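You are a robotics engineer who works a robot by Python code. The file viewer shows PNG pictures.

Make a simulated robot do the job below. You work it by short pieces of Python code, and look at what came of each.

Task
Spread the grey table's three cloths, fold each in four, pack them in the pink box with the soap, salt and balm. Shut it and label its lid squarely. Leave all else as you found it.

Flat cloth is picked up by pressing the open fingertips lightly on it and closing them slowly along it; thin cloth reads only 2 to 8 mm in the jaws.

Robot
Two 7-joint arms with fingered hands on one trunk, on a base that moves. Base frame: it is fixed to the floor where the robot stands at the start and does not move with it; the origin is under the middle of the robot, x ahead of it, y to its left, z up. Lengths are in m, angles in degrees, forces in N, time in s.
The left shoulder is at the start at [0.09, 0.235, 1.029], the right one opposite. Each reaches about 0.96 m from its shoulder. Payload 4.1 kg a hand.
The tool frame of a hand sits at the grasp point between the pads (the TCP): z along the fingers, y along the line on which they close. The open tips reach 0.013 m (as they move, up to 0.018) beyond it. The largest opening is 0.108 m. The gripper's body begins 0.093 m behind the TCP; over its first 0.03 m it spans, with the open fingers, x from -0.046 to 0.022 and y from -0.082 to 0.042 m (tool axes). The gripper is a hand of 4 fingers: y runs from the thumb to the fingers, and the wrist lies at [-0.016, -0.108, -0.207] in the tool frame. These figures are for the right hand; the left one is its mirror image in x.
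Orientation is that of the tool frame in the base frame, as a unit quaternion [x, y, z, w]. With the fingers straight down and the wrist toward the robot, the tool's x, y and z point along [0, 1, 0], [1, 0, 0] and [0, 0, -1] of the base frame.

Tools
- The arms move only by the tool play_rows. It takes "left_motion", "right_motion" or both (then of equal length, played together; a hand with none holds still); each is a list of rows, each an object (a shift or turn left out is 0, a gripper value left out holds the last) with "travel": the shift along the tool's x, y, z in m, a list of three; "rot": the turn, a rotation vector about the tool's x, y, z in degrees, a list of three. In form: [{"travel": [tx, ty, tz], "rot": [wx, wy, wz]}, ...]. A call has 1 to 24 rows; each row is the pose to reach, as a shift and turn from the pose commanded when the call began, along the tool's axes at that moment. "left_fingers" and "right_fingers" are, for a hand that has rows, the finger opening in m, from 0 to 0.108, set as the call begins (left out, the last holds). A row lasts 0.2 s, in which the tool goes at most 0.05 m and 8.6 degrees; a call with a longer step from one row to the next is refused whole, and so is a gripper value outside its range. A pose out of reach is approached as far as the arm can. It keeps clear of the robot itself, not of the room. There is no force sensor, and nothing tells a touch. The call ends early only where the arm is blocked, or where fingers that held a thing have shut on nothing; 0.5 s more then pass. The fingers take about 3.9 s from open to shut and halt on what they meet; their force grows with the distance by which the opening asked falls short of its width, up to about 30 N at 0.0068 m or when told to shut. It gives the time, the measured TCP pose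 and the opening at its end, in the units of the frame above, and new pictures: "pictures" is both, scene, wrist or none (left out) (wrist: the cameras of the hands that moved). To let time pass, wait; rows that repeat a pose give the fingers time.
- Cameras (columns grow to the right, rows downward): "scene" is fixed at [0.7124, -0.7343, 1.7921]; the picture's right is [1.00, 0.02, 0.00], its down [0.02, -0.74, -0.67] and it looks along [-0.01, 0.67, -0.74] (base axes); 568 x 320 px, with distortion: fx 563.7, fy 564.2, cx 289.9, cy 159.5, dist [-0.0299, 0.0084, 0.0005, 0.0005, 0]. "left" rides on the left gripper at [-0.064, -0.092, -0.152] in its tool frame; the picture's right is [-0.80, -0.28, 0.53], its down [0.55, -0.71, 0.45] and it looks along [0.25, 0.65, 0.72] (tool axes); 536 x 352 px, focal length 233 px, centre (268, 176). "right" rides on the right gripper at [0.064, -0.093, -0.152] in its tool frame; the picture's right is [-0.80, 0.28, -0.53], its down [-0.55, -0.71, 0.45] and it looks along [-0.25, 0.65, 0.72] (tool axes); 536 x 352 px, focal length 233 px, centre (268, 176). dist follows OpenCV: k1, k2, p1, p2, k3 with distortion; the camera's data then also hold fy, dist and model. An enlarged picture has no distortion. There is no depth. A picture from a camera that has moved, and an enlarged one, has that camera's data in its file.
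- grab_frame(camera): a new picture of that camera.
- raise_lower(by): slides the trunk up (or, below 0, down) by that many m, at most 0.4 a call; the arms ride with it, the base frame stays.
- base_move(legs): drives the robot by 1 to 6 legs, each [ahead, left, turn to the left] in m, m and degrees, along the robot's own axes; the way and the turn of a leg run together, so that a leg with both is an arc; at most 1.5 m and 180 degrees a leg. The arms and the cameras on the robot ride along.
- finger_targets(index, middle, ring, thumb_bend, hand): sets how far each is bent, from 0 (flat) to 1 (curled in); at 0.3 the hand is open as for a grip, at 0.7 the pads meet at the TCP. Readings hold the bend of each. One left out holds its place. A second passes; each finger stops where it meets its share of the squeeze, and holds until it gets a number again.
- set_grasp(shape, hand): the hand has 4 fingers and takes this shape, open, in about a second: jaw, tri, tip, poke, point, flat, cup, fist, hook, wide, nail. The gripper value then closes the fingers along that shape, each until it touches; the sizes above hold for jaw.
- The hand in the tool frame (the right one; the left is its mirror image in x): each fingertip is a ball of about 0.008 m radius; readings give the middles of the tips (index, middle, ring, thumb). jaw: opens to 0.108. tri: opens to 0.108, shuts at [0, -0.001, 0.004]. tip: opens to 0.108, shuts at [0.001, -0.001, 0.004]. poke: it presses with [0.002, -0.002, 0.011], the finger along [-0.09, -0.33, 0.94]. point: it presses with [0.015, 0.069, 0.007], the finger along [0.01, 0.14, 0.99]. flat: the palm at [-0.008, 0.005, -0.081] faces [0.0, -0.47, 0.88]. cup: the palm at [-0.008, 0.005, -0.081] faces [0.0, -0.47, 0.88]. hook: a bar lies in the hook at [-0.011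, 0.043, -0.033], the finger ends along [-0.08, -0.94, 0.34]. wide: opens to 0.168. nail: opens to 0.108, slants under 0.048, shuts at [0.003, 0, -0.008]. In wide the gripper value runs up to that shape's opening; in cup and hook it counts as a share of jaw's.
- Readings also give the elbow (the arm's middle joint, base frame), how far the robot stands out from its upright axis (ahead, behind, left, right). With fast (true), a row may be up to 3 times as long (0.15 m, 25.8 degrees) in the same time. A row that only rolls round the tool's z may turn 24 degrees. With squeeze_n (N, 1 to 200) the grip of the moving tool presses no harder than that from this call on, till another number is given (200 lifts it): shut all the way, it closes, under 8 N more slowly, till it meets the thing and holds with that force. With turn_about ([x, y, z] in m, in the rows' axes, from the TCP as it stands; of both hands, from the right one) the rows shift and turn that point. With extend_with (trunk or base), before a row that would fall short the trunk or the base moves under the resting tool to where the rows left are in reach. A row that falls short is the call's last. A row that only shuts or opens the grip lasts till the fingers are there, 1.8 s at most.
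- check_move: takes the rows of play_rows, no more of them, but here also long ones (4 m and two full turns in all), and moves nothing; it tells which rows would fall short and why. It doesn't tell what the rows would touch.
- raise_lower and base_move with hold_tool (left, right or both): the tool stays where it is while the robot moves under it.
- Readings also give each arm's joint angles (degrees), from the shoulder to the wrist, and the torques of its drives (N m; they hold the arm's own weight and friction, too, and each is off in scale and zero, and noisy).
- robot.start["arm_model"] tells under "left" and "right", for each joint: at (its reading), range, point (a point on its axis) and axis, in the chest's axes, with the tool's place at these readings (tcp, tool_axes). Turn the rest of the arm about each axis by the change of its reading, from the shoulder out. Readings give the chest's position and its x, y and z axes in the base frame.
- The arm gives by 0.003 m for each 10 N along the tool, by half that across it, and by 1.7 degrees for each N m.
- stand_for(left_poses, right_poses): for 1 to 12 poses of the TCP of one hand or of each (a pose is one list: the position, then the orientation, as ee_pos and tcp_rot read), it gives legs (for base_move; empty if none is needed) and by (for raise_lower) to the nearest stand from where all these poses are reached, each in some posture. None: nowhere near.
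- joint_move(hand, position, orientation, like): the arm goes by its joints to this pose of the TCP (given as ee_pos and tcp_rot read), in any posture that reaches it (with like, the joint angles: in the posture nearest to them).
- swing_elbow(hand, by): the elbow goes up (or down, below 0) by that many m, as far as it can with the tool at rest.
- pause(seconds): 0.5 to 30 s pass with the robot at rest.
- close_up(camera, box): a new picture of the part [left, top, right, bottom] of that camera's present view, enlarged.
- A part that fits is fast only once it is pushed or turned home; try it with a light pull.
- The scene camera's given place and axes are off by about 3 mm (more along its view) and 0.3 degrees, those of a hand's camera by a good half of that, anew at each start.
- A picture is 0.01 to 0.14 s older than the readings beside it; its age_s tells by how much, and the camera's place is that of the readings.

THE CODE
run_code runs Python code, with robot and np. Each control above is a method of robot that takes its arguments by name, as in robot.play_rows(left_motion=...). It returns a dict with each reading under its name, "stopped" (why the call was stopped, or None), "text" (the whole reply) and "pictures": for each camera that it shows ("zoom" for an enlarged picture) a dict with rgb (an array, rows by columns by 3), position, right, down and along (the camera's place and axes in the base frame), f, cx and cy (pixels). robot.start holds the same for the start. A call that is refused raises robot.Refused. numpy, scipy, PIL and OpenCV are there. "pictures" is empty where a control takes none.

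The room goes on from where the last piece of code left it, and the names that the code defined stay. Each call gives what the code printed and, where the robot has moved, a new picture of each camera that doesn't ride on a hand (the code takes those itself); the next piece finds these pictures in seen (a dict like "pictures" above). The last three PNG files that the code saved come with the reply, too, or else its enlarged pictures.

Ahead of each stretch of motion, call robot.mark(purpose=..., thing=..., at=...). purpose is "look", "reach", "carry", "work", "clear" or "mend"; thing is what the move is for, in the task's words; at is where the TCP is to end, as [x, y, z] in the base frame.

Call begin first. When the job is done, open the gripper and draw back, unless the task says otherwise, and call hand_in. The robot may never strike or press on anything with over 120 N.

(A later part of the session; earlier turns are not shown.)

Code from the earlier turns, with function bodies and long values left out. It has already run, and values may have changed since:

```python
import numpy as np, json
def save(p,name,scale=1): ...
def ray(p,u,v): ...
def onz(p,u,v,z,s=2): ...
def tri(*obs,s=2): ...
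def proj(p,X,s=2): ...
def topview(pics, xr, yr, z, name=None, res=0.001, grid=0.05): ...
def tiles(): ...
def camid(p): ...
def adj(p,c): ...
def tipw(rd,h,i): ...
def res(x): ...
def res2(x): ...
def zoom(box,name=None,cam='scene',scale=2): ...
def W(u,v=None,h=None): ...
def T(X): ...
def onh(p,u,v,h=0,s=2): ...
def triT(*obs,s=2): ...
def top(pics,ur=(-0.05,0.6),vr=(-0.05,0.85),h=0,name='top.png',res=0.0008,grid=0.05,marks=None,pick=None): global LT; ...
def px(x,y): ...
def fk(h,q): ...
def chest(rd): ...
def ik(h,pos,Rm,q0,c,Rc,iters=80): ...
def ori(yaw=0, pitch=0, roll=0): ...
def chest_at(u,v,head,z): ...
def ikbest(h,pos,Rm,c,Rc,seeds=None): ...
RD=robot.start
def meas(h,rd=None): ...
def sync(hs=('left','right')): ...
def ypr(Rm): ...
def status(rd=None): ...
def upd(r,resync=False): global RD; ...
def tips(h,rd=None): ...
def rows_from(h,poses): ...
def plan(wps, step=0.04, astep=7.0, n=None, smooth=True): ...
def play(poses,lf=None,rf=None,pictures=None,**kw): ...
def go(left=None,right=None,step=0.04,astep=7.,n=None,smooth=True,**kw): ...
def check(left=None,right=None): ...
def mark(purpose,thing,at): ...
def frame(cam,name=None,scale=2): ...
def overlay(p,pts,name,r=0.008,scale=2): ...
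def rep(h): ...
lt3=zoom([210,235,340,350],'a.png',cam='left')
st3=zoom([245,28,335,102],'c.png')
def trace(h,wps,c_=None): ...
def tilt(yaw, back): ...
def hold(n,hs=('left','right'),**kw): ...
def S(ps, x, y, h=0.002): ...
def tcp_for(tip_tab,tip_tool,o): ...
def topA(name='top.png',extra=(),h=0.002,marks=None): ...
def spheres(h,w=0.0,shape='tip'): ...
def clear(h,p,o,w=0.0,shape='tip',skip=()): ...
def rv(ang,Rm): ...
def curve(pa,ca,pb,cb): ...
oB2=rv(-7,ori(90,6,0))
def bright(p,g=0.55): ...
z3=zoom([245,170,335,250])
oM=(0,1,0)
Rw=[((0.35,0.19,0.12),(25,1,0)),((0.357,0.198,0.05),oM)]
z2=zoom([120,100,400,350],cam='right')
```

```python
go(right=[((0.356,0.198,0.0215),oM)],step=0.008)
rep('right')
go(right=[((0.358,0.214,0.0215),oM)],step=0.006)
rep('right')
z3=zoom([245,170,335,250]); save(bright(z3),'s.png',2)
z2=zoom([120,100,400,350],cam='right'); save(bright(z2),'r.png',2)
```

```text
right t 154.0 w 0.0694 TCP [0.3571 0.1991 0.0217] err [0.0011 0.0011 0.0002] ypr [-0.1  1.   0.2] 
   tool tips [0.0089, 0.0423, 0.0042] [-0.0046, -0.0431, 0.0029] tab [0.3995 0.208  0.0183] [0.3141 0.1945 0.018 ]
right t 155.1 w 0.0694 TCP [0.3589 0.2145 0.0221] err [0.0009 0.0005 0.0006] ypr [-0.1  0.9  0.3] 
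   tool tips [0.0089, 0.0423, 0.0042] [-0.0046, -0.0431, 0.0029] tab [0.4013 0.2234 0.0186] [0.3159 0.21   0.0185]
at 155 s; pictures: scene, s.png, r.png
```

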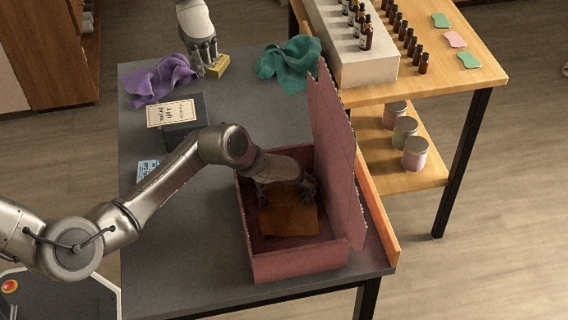

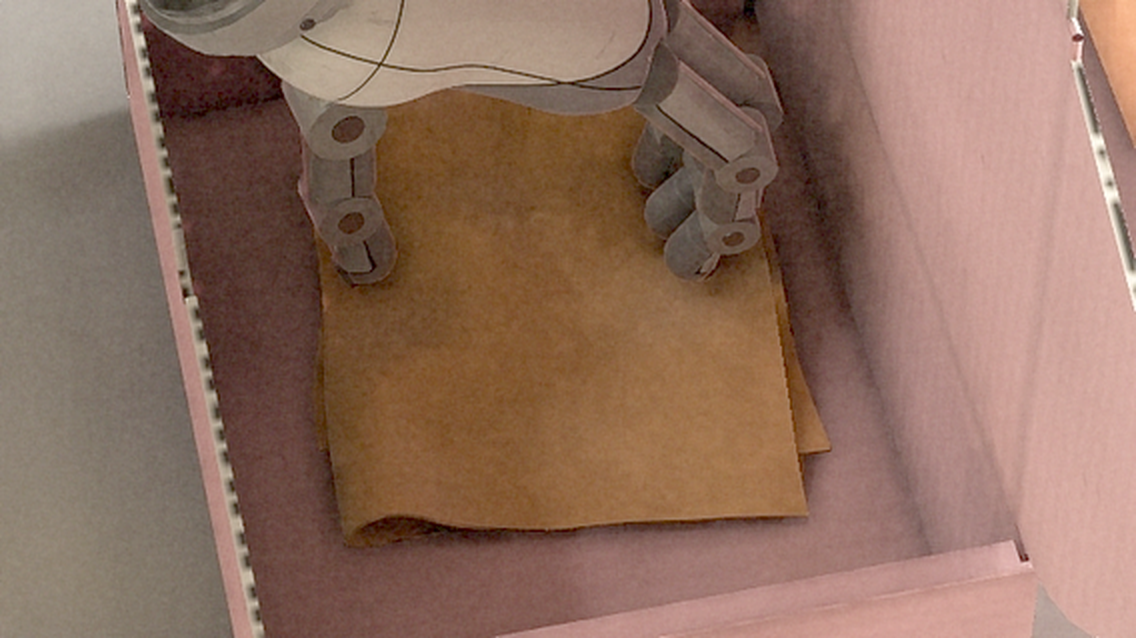

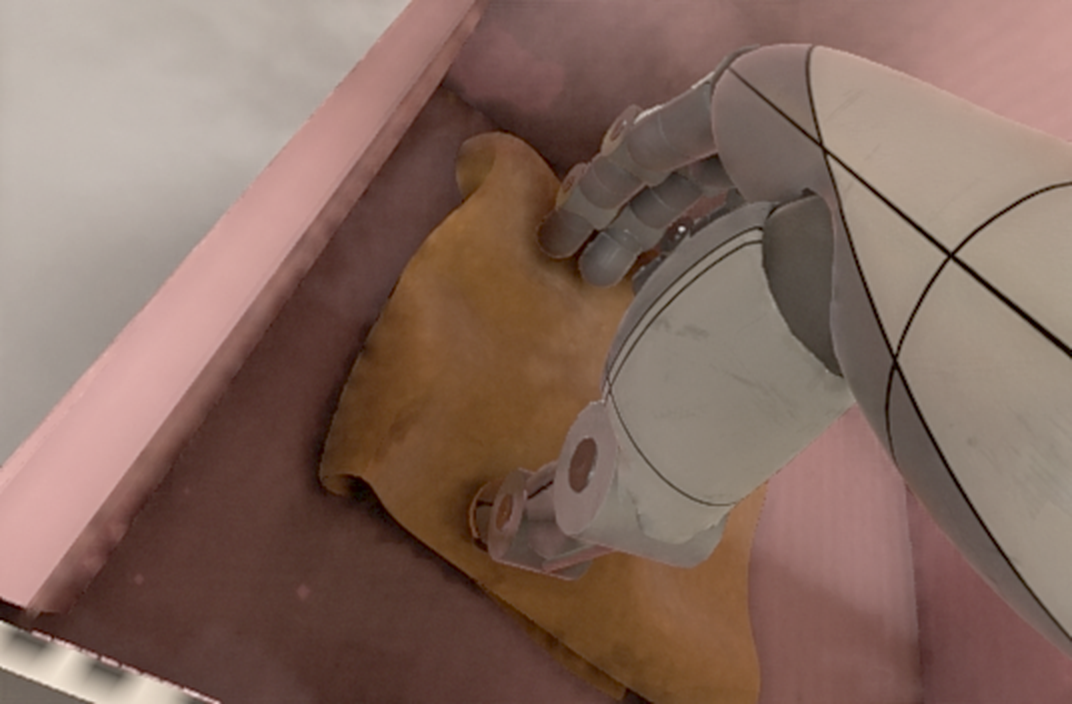

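```python
go(right=[((0.358,0.215,0.0195),oM),((0.360,0.234,0.0195),oM)],step=[0.004,0.006])
rep('right')
z3=zoom([245,170,335,250]); save(bright(z3),'s.png',2)
z2=zoom([120,100,400,350],cam='right'); save(bright(z2),'r.png',2)
```

```text
right t 156.3 w 0.0694 TCP [0.3608 0.2353 0.0205] err [0.0008 0.0013 0.001 ] ypr [-0.1  1.   0.2] 
   tool tips [0.0089, 0.0423, 0.0042] [-0.0046, -0.0431, 0.0029] tab [0.4032 0.2442 0.0171] [0.3178 0.2308 0.0168]
at 156 s; pictures: scene, s.png, r.png
```

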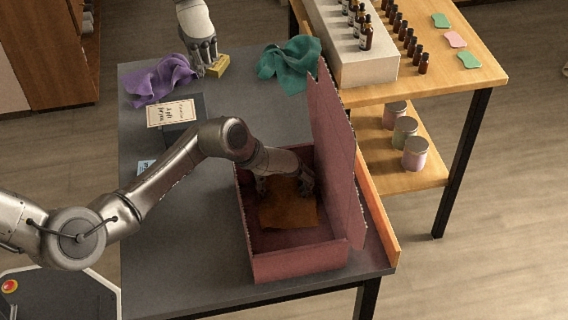

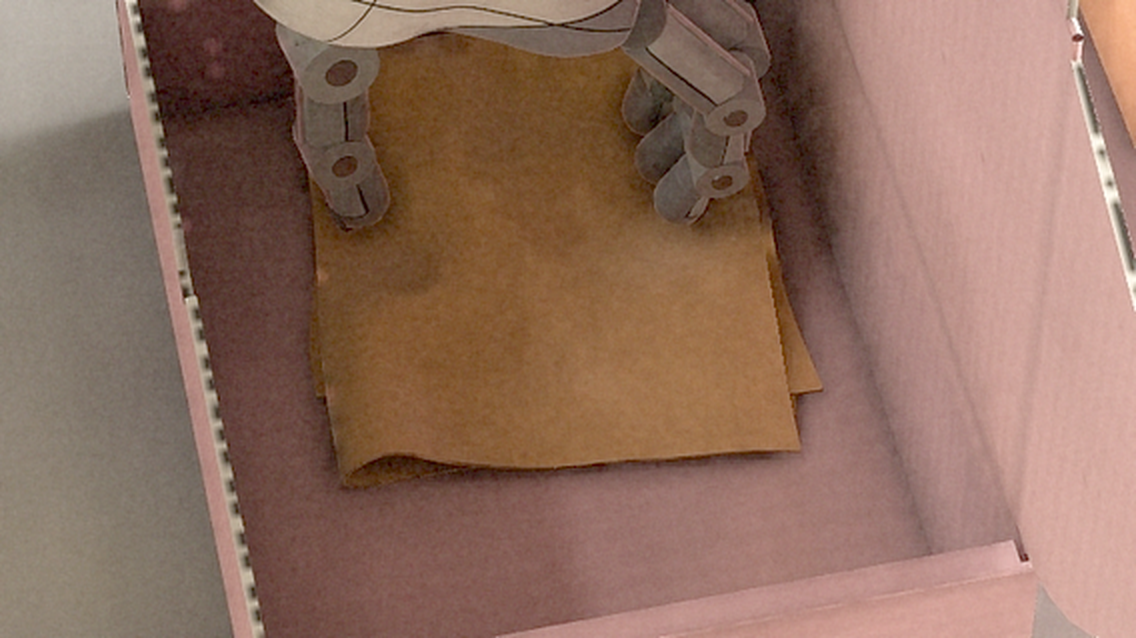

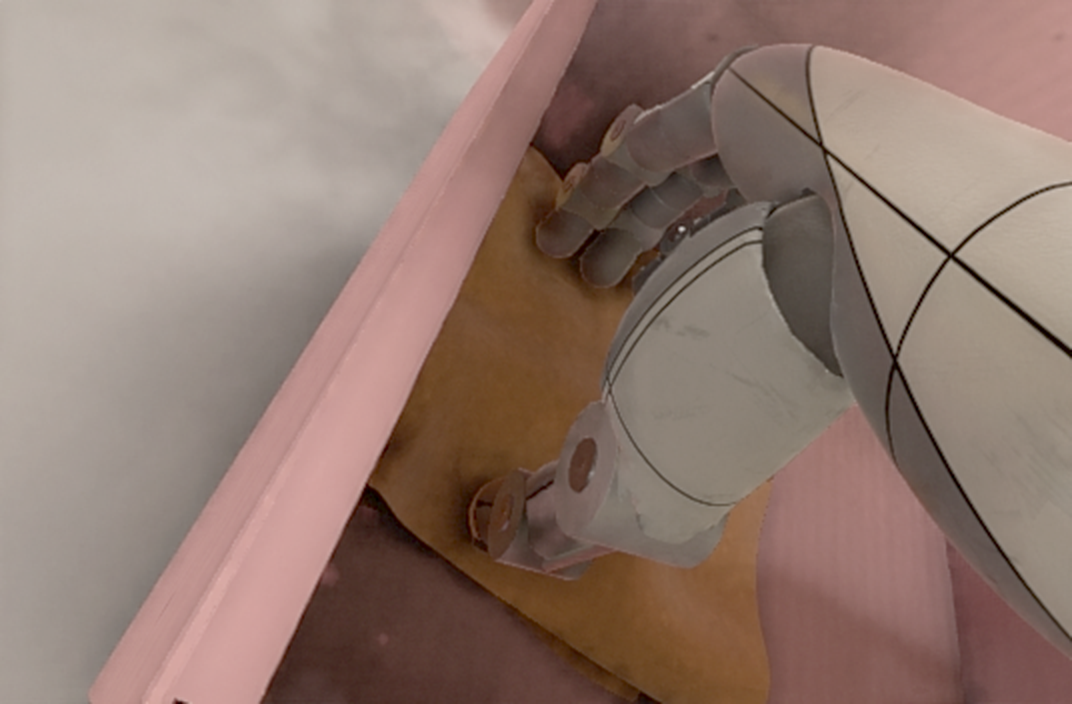

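```python
go(right=[((0.362,0.190,0.0195),oM)],step=0.009)
go(right=[((0.362,0.191,0.0218),oM),((0.364,0.225,0.0218),oM)],step=[0.004,0.006])
rep('right')
z3=zoom([245,170,335,250]); save(bright(z3),'s.png',2)
z2=zoom([120,100,400,350],cam='right'); save(bright(z2),'r.png',2)
```

```text
right t 159.6 w 0.0705 TCP [0.3648 0.2258 0.023 ] err [0.0008 0.0008 0.0012] ypr [-0.1  1.   0.2] 
   tool tips [0.0089, 0.0423, 0.0042] [-0.0046, -0.0431, 0.0029] tab [0.4072 0.2347 0.0196] [0.3218 0.2213 0.0193]
at 160 s; pictures: scene, s.png, r.png
```

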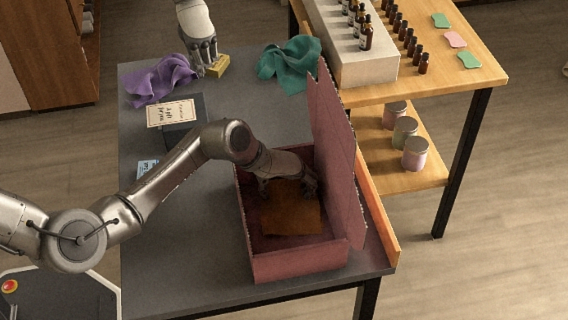

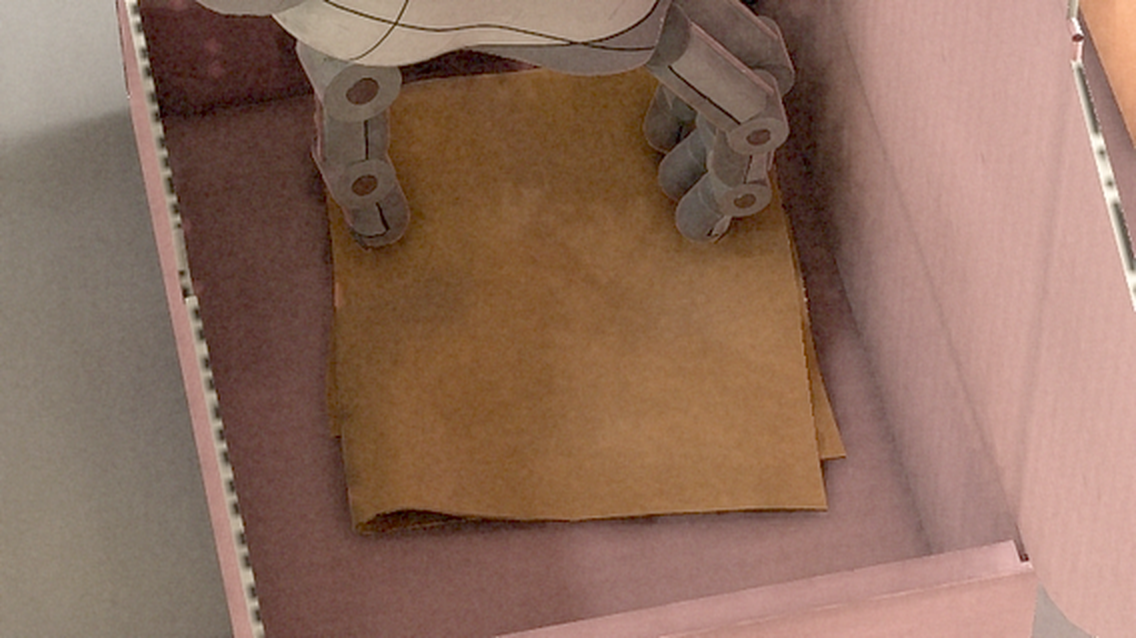

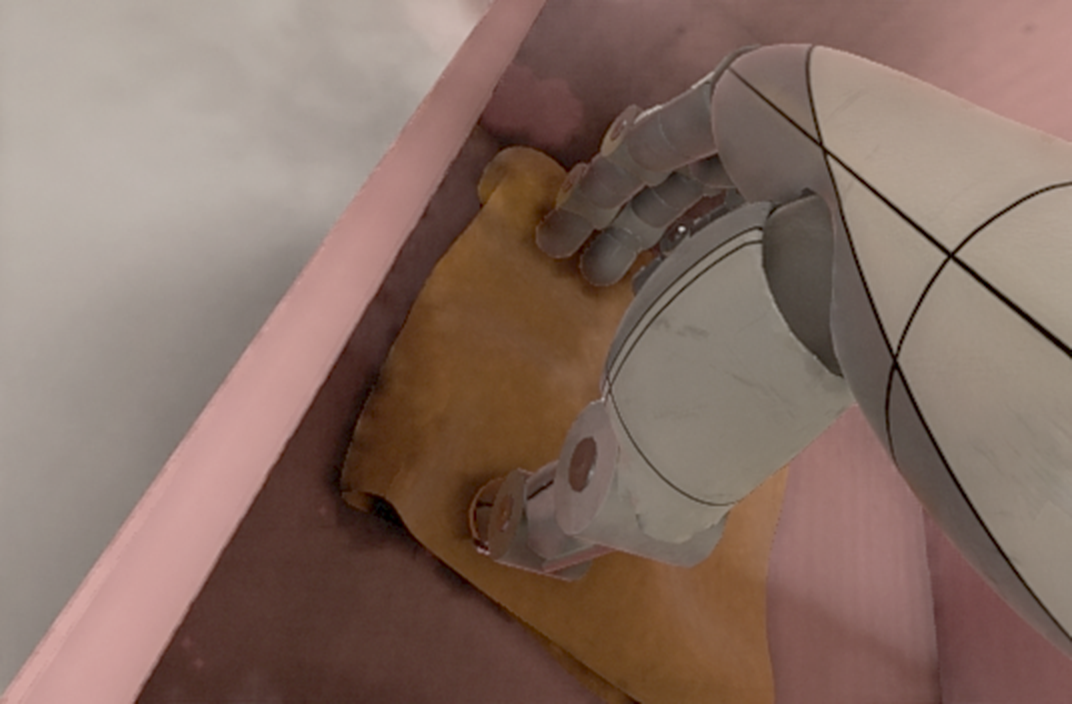

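```python
Rw=[((0.36,0.222,0.07),oM),((0.345,0.23,0.135),(10,0,0)),((0.27,0.29,0.18),(40,0,0))]
print([clear('right',p,o,0.07,'jaw')[0] for p,o in Rw])
mark('clear','orange cloth',Rw[-1][0])
go(right=Rw,step=[0.02,0.03,0.035])
upd(robot.set_grasp(shape='tip',hand='right'))
status()
print('T2',triT((lt3,830,332),(st3,288,413)))
print('arch',triT((lt3,745,275),(st3,365,456)),triT((lt3,580,470),(st3,428,216)))
print('T1',onh(st3,555,590,0.002))
R4=frame('right','r.png'); z3=zoom([245,170,335,250]); _=top([bright(z3)],(0.25,0.46),(0.05,0.30),h=0.008,res=0.0003,grid=0.02)
```

```text
[(0.02, 'lid', 2), (0.032, 'lid', 18), (0.073, 'boxL', 15)]
t 162.8 stopped None
  left T [0.2203 0.4826 0.1886] ypr [-74.9   0.3  -0.6] err [-0.0005  0.0002  0.0003] w 0.0185 tip q [81.7, 65.0, -100.4, 111.0, 105.6, -26.0, -27.4]
  right T [0.2711 0.2905 0.1811] ypr [39.7  0.1  0. ] err [0.0011 0.0005 0.0011] w 0.1006 tip q [42.7, 23.6, -46.0, 103.9, 34.2, -75.8, 25.2]
T2 (array([0.3742, 0.6324, 0.02  ]), [0.001, 0.001])
arch (array([0.4033, 0.6264, 0.0076]), [0.0065, 0.0065]) (array([0.432 , 0.6995, 0.036 ]), [0.0017, 0.0017])
T1 [0.4433 0.5531 0.002 ]
at 163 s; pictures: scene, r.png, top.png
```

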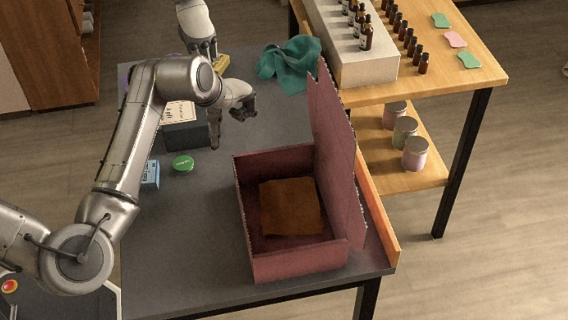

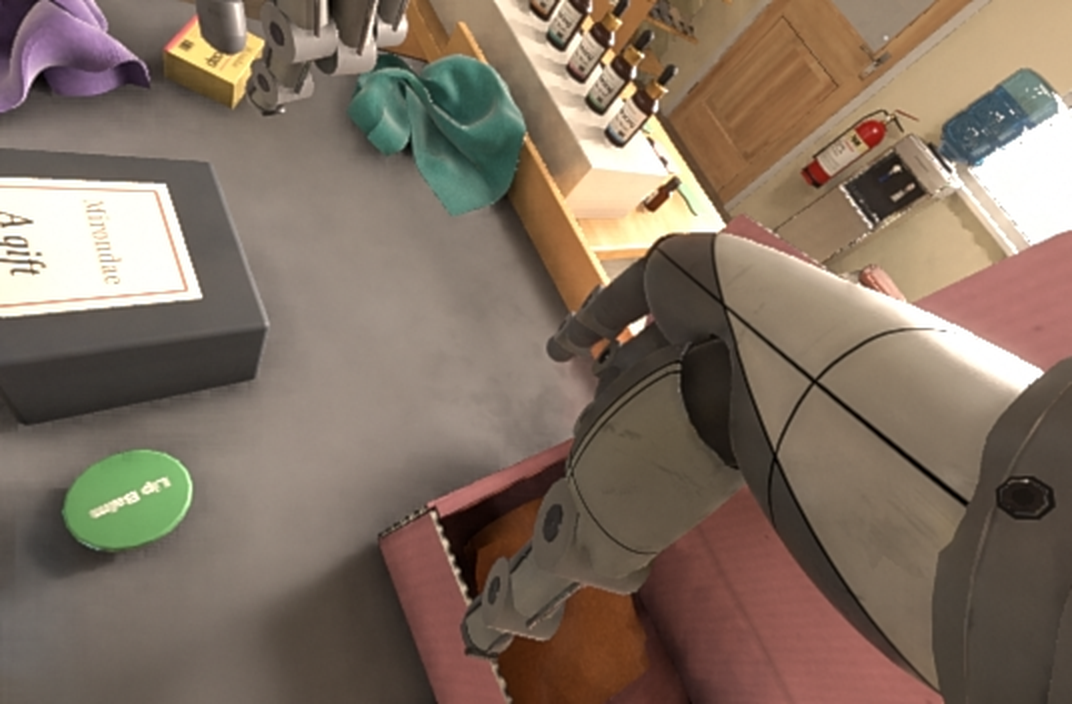

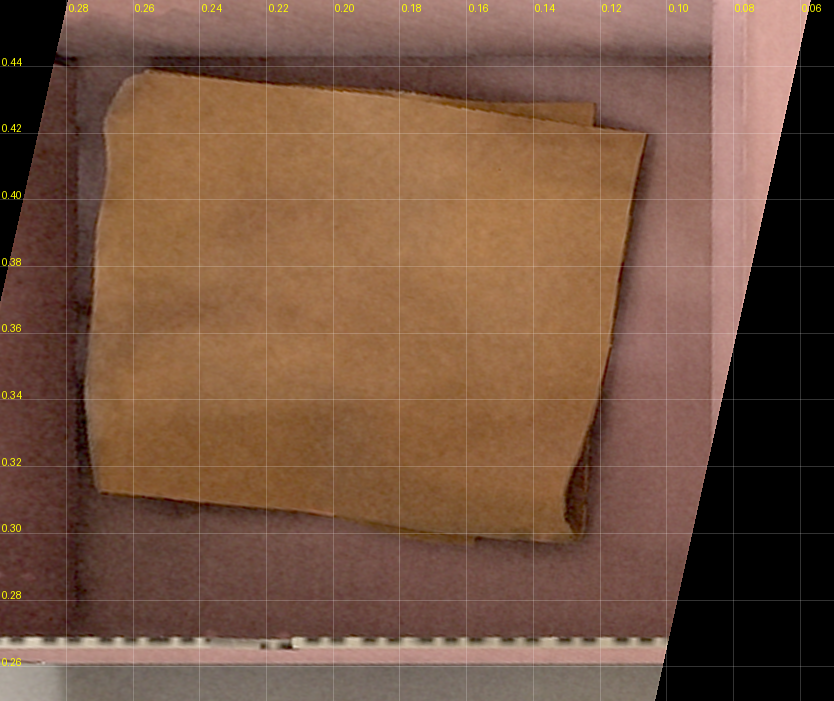

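```python
rt4=zoom([165,18,275,112],cam='right'); save(bright(rt4,0.7),'r.png',2)
st4=zoom([250,45,300,85]); save(bright(st4,0.7),'s.png',2)
_=top([bright(lt3,0.7)],(0.33,0.56),(0.56,0.82),h=0.02,res=0.0003,grid=0.02)
```

```text
at 166 s; pictures: r.png, s.png, top.png
```

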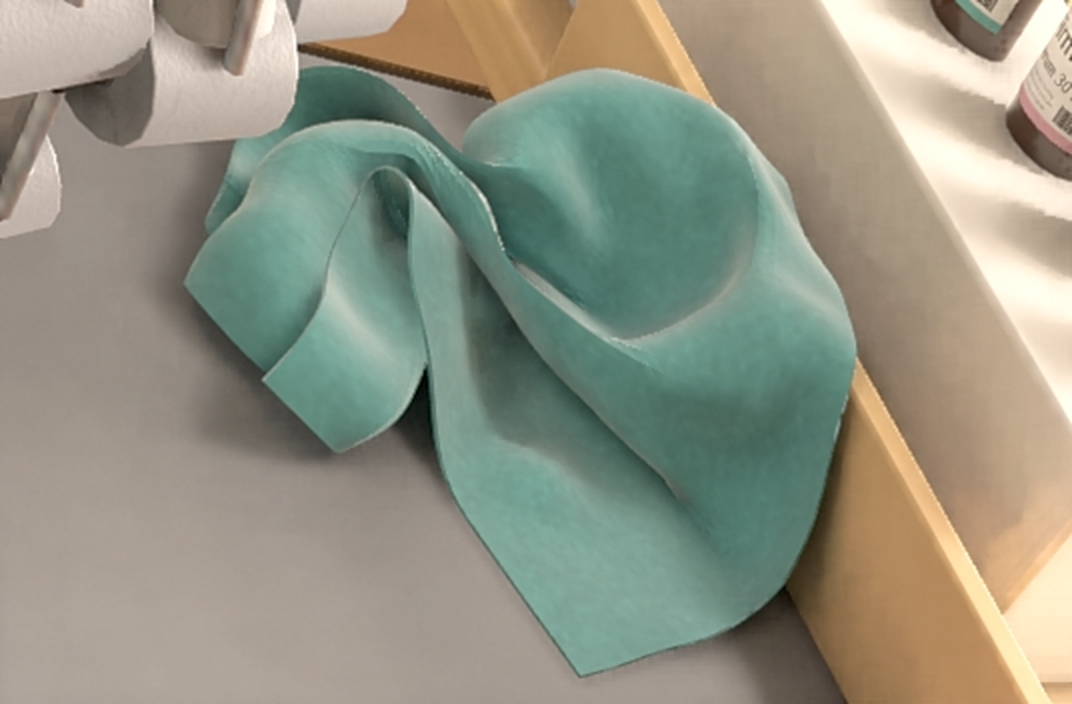

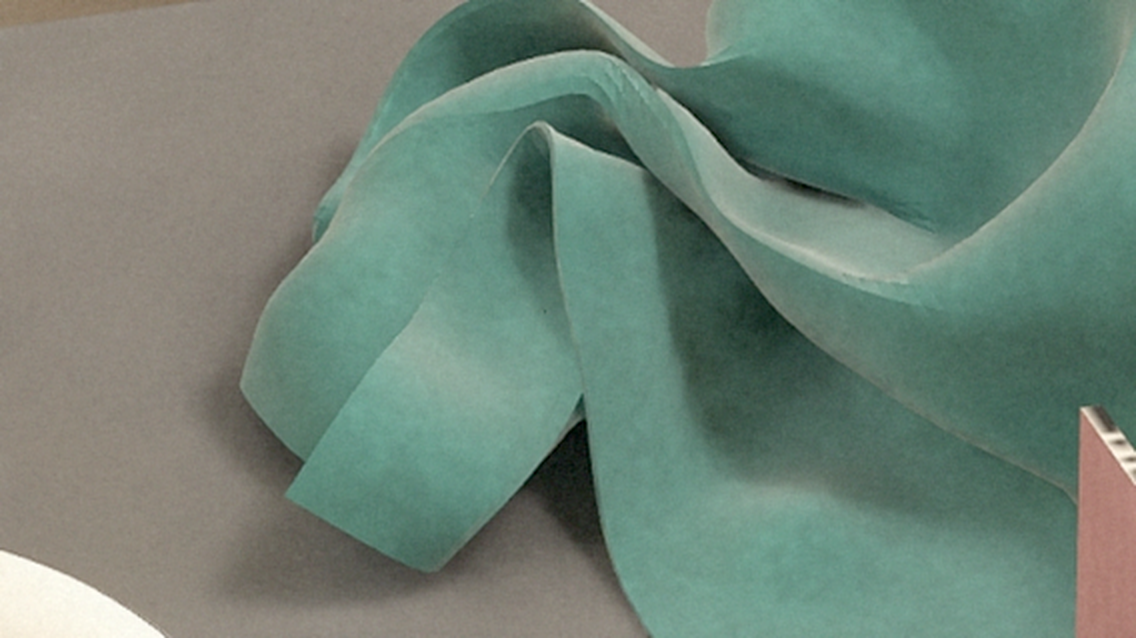

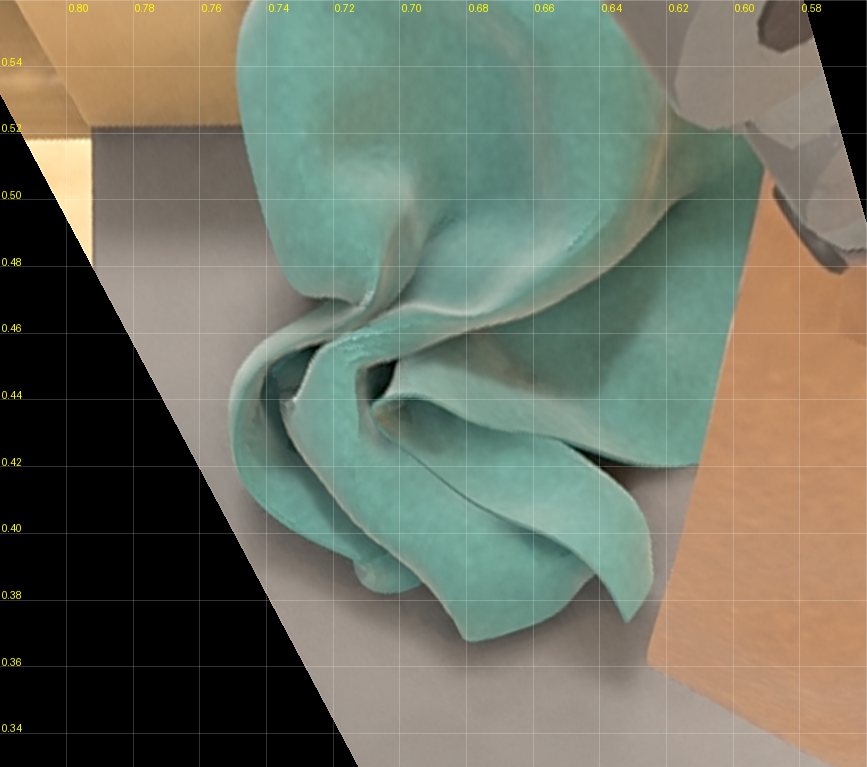

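```python
print('T2',triT((lt3,830,332),(st4,285,496),(rt4,263,379)))
print('low',triT((st4,432,572),(rt4,339,453)))
edgeL=[(830,332),(800,335),(775,342),(745,365),(715,395),(690,425),(650,455),(610,485),(585,494)]
print('upper edge'); curve(rt4,[(280,358),(300,333),(320,300),(330,262),(345,222),(365,185)],lt3,edgeL)
print('next fold tip',triT((lt3,800,508),(st4,240,385),(rt4,184,283)))
```

```text
T2 (array([0.3743, 0.6323, 0.0182]), [0.0004, 0.0013, 0.0011])
low (array([0.3978, 0.6256, 0.0028]), [0.0013, 0.0013])
upper edge
   (280, 358) [0.379  0.6353 0.0213] 0.0001 18
   (300, 333) [0.3849 0.6401 0.0258] 0.0 44
   (320, 300) [0.3972 0.6562 0.0234] 0.0 85
   (330, 262) [0.4092 0.6767 0.0192] 0.0 128
   (345, 222) [0.4174 0.6896 0.0225] 0.0 153
   (365, 185) [0.4283 0.7037 0.0247] 0.0 187
next fold tip (array([0.3746, 0.6831, 0.0019]), [0.0007, 0.0015, 0.0015])
at 166 s; pictures: none, as the robot has not moved
```

```python
sync()
oT=(-60,15,0); PC=np.array([0.384,0.632,0.0175])
Pg=tcp_for(PC,[0,-0.0005,0.004],oT)
Lw=[((0.32,0.59,0.13),(-65,8,0)),(Pg+[-0.006,0.0,0.035],oT),(Pg,oT)]
print([clear('left',p,o,0.02)[0] for p,o in Lw]); check(left=Lw)
mark('reach','teal cloth',Pg)
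go(Lw,step=[0.035,0.025,0.01],lf=0.022)
rep('left')
z1=zoom([220,130,370,290],cam='left'); save(bright(z1,0.7),'l.png',2); z3=zoom([240,35,310,95]); save(bright(z3,0.7),'s.png',2); z2=zoom([140,18,260,112],cam='right'); save(bright(z2,0.7),'r.png',2)
```

```text
[(0.098, 'soap', 4), (0.051, 'table', 5), (0.016, 'table', 5)]
left hand would fall short: row 3 (row 3: the arm is stretched; short by 0.017 m and 0.0 degrees; the last pose is in reach with the trunk moved by -0.05 m; with extend_with the robot looks for a place from which the rows are in reach)
left fingertips at the last pose, as now bent (base frame): [[0.609, 0.436, 0.823], [0.593, 0.467, 0.871], [0.602, 0.484, 0.879], [0.588, 0.46, 0.815]]
left t 170.7 w 0.0226 TCP [0.3849 0.6329 0.0345] err [0.0011 0.0004 0.013 ] ypr [-60.1  15.2   0.3] 
   tool tips [-0.0004, 0.0183, 0.0046] [0.001, -0.0203, 0.0029] tab [0.3939 0.6163 0.0349] [0.3764 0.6497 0.0264]
at 172 s; pictures: scene, l.png, s.png, r.png
```

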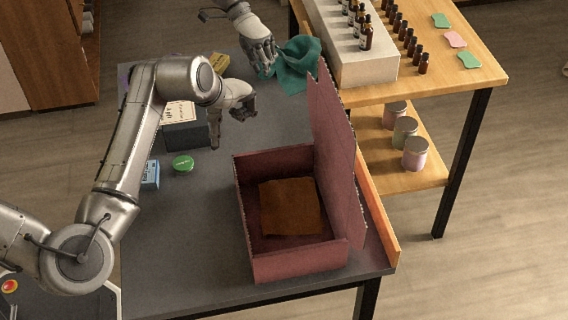

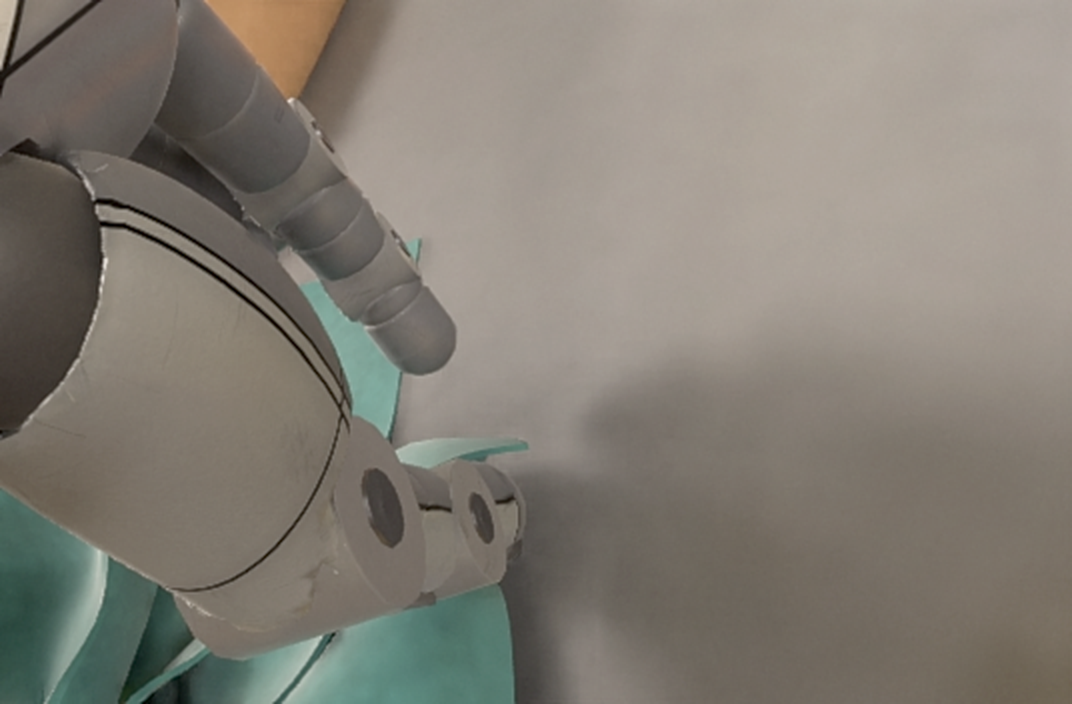

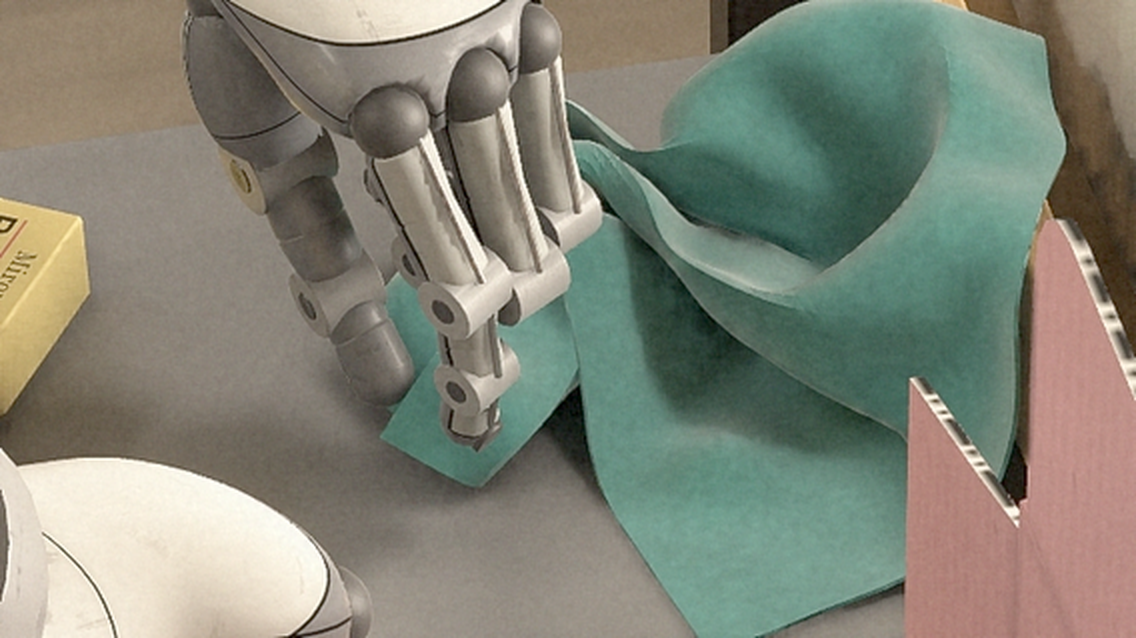

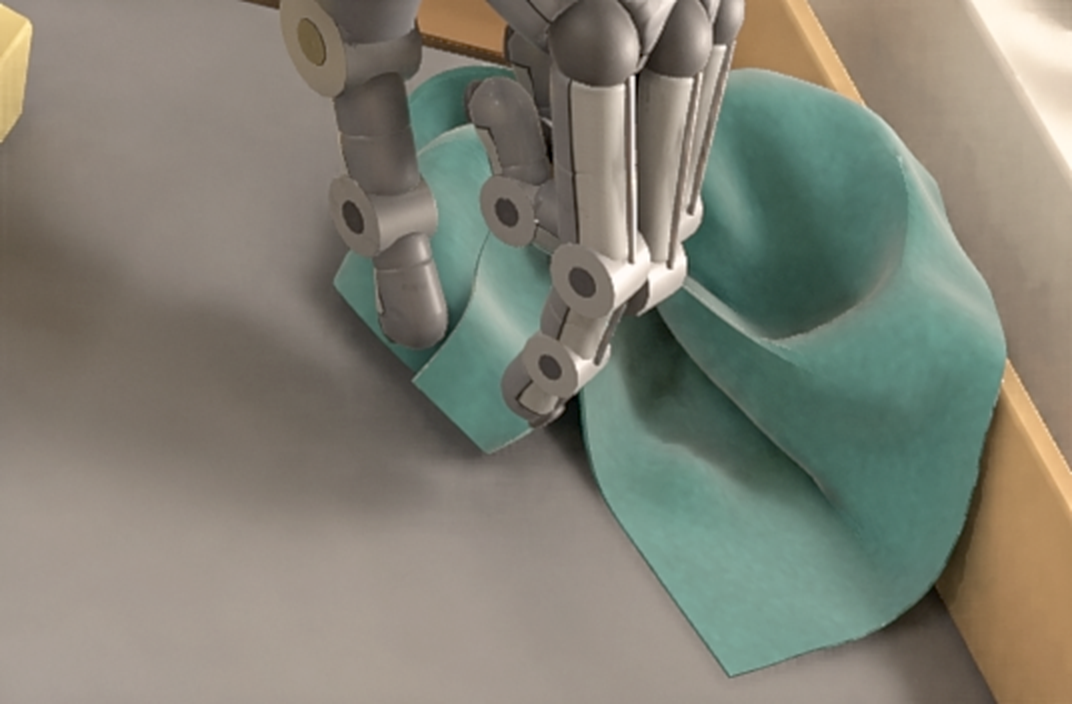

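```python
_play=play
def play(poses,force=False,**kw):
    if not force:
        N=len(next(iter(poses.values()))); ix=np.unique(np.linspace(0,N-1,min(N,24)).round().astype(int))
        t=robot.check_move(**{h+'_motion':rows_from(h,[poses[h][i] for i in ix]) for h in poses})['text']
        if not t.startswith('every row is in reach'): raise RuntimeError(t[:700])
    return _play(poses,**kw)
upd(robot.raise_lower(by=-0.013),True)
rep('left')
hold(3,('left',),lf=0.0,squeeze_n=15,force=True)
rep('left')
z1=zoom([220,130,370,290],cam='left'); save(bright(z1,0.7),'l.png',2); z2=zoom([140,8,260,102],cam='right'); save(bright(z2,0.7),'r.png',2)
```

```text
left t 174.6 w 0.0226 TCP [0.3854 0.6336 0.0222] err [0. 0. 0.] ypr [-60.1  15.2   0.3] 
   tool tips [-0.0004, 0.0183, 0.0046] [0.001, -0.0203, 0.0029] tab [0.3944 0.617  0.0226] [0.3769 0.6504 0.0141]
left t 177.3 w 0.0 TCP [0.3855 0.6335 0.0219] err [ 0.0002 -0.     -0.0003] ypr [-60.1  15.2   0.3] 
   tool tips [-0.0029, 0.0039, 0.0051] [-0.0016, -0.0063, 0.0039] tab [0.3856 0.6277 0.018 ] [0.3817 0.6371 0.0165]
at 178 s; pictures: scene, l.png, r.png
```

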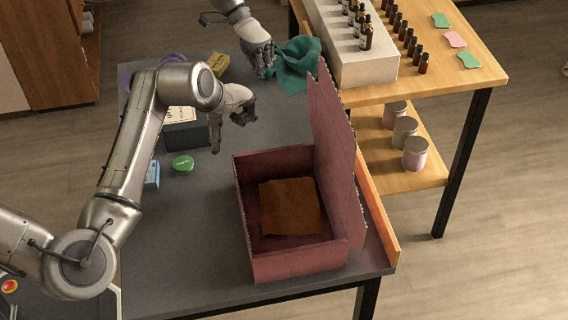

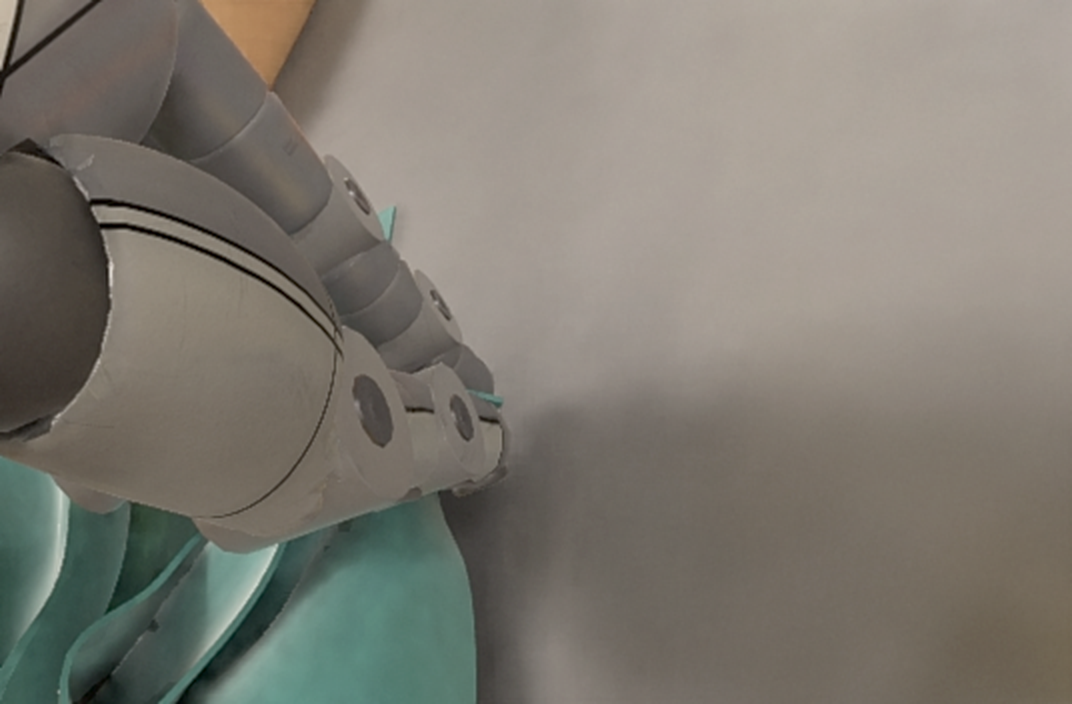

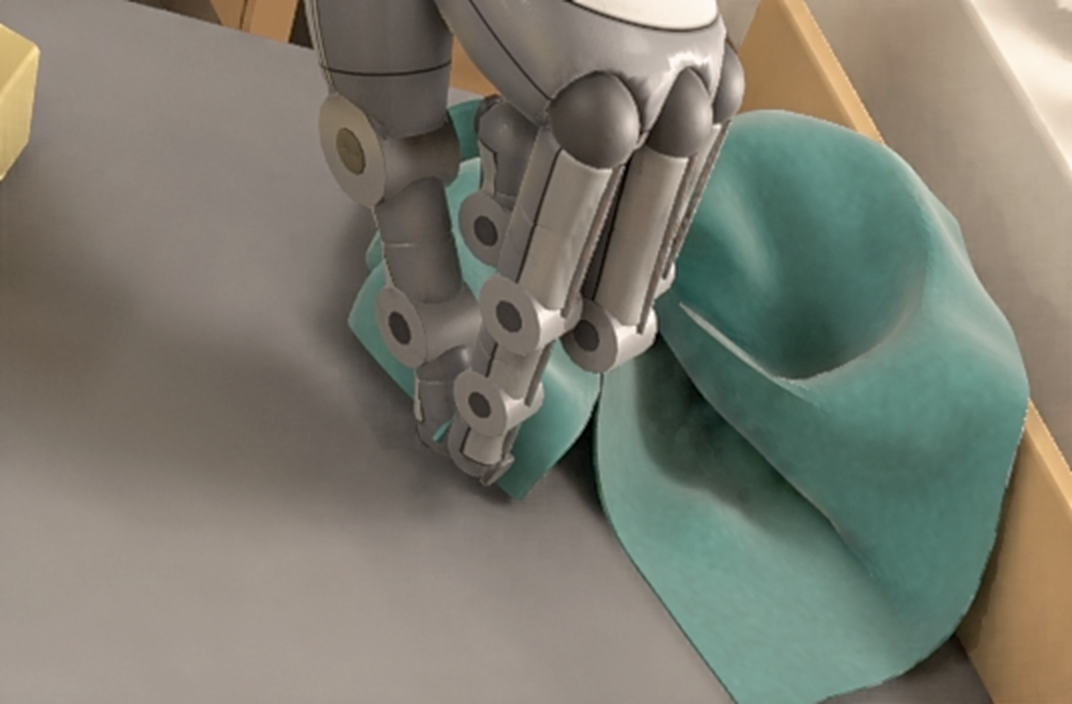

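```python
Lw=[((0.39,0.635,0.10),(-60,10,0)),((0.375,0.60,0.24),(-55,5,0)),((0.32,0.50,0.40),(-50,0,0))]
mark('work','teal cloth',Lw[-1][0])
go(Lw,step=[0.025,0.035,0.035])
status()
R5=frame('right','r.png'); z3=zoom([190,0,340,150],'s.png'); L5=frame('left','l.png')
```

```text
t 182.0 stopped None
  left T [0.3176 0.4958 0.4023] ypr [-50.2   0.    0.3] err [-0.0024 -0.0042  0.0023] w 0.0 tip q [59.2, 49.7, -27.8, 102.3, 77.6, -84.9, 2.9]
  right T [0.271  0.2904 0.1681] ypr [39.7  0.1  0. ] err [-0.0001  0.0003 -0.0003] w 0.1006 tip q [42.9, 24.0, -46.4, 103.9, 34.4, -75.5, 25.6]
at 183 s; pictures: scene, r.png, s.png, l.png
```

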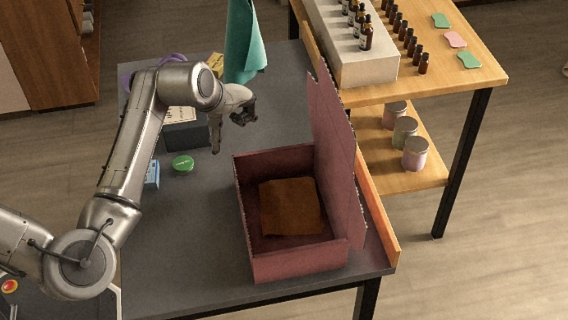

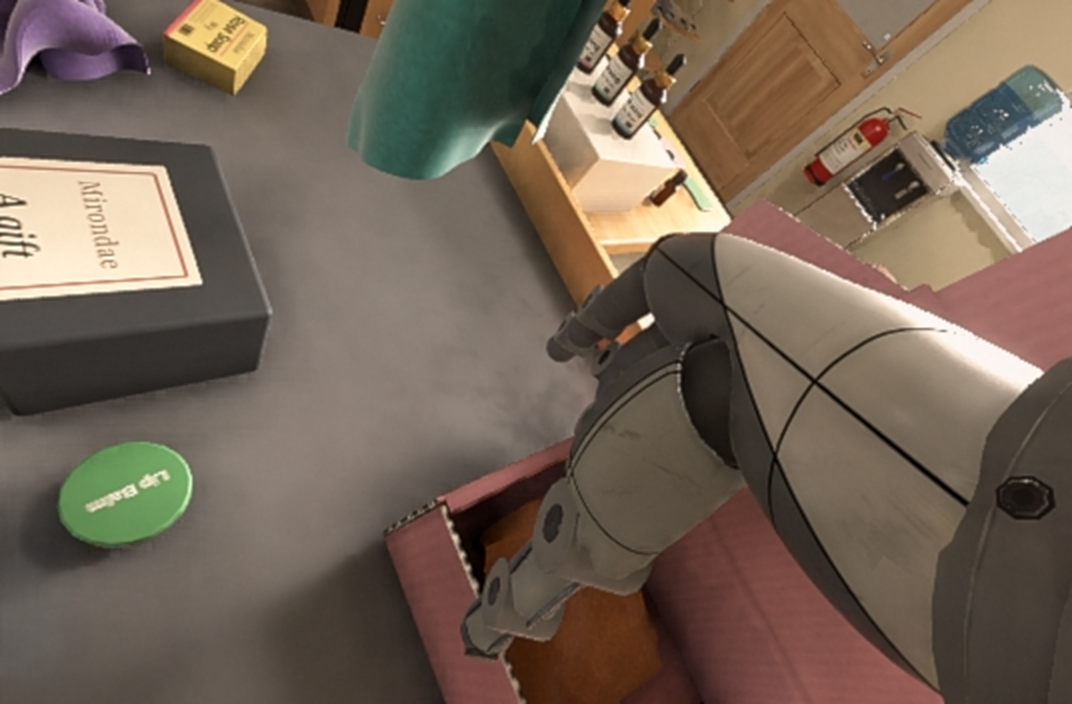

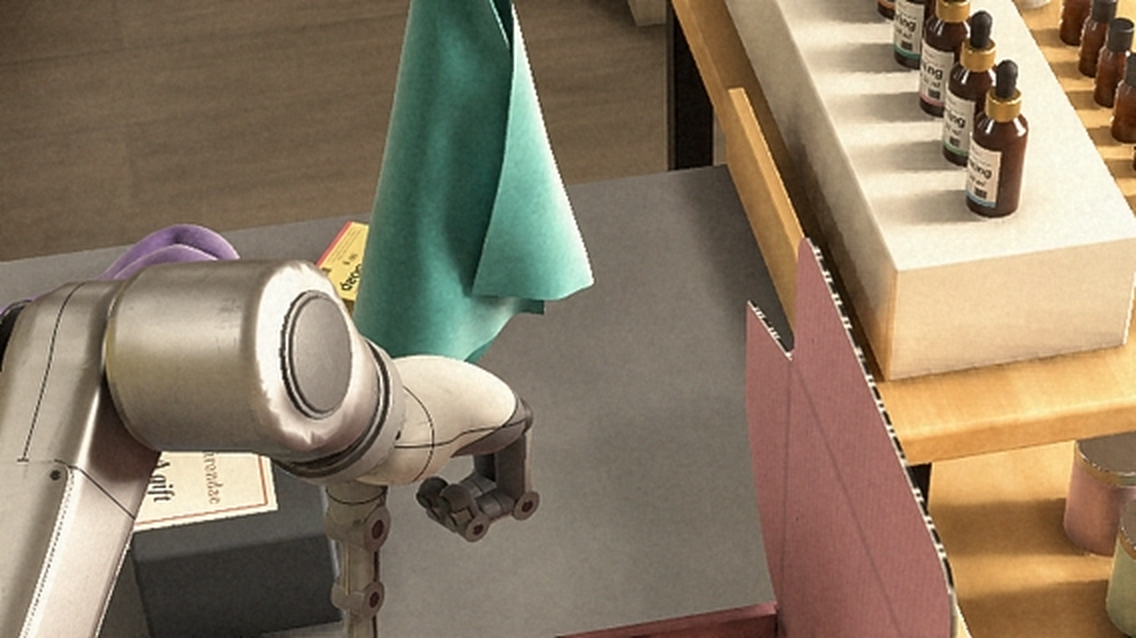

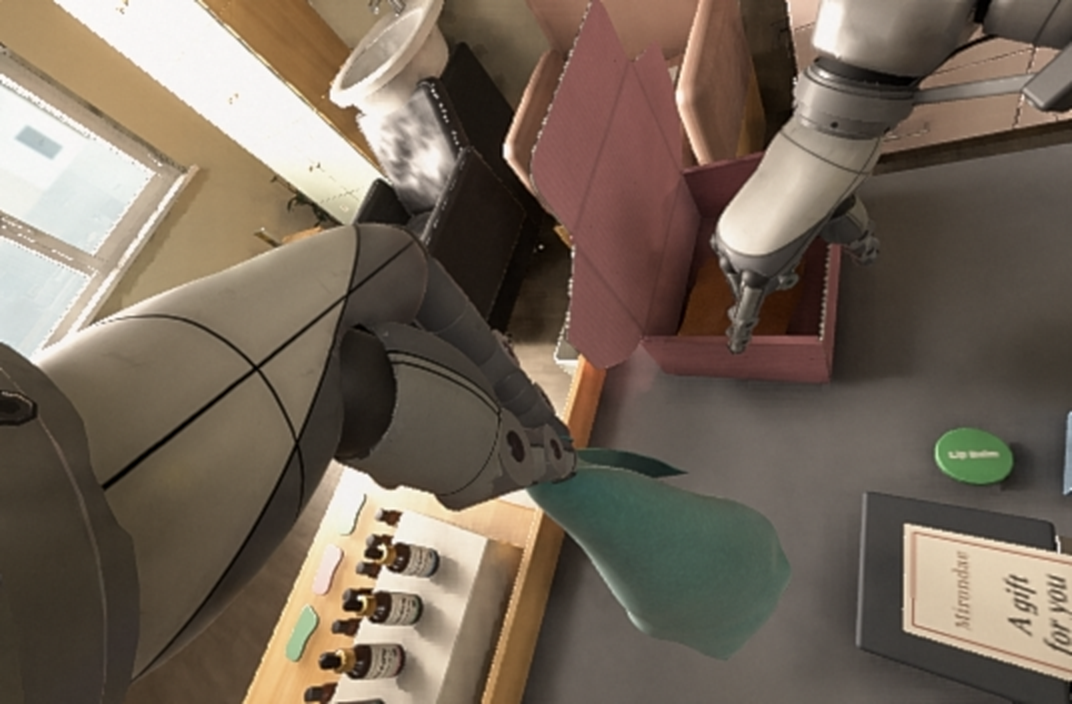

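```python
z1=zoom([255,200,405,335],cam='left'); save(bright(z1,0.6),'l.png',2)
z2=zoom([165,0,325,100],cam='right'); save(bright(z2,0.6),'r.png',2)
z3=zoom([210,0,290,95]); save(bright(z3,0.7),'s.png',2)
```

```text
at 186 s; pictures: l.png, r.png, s.png
```

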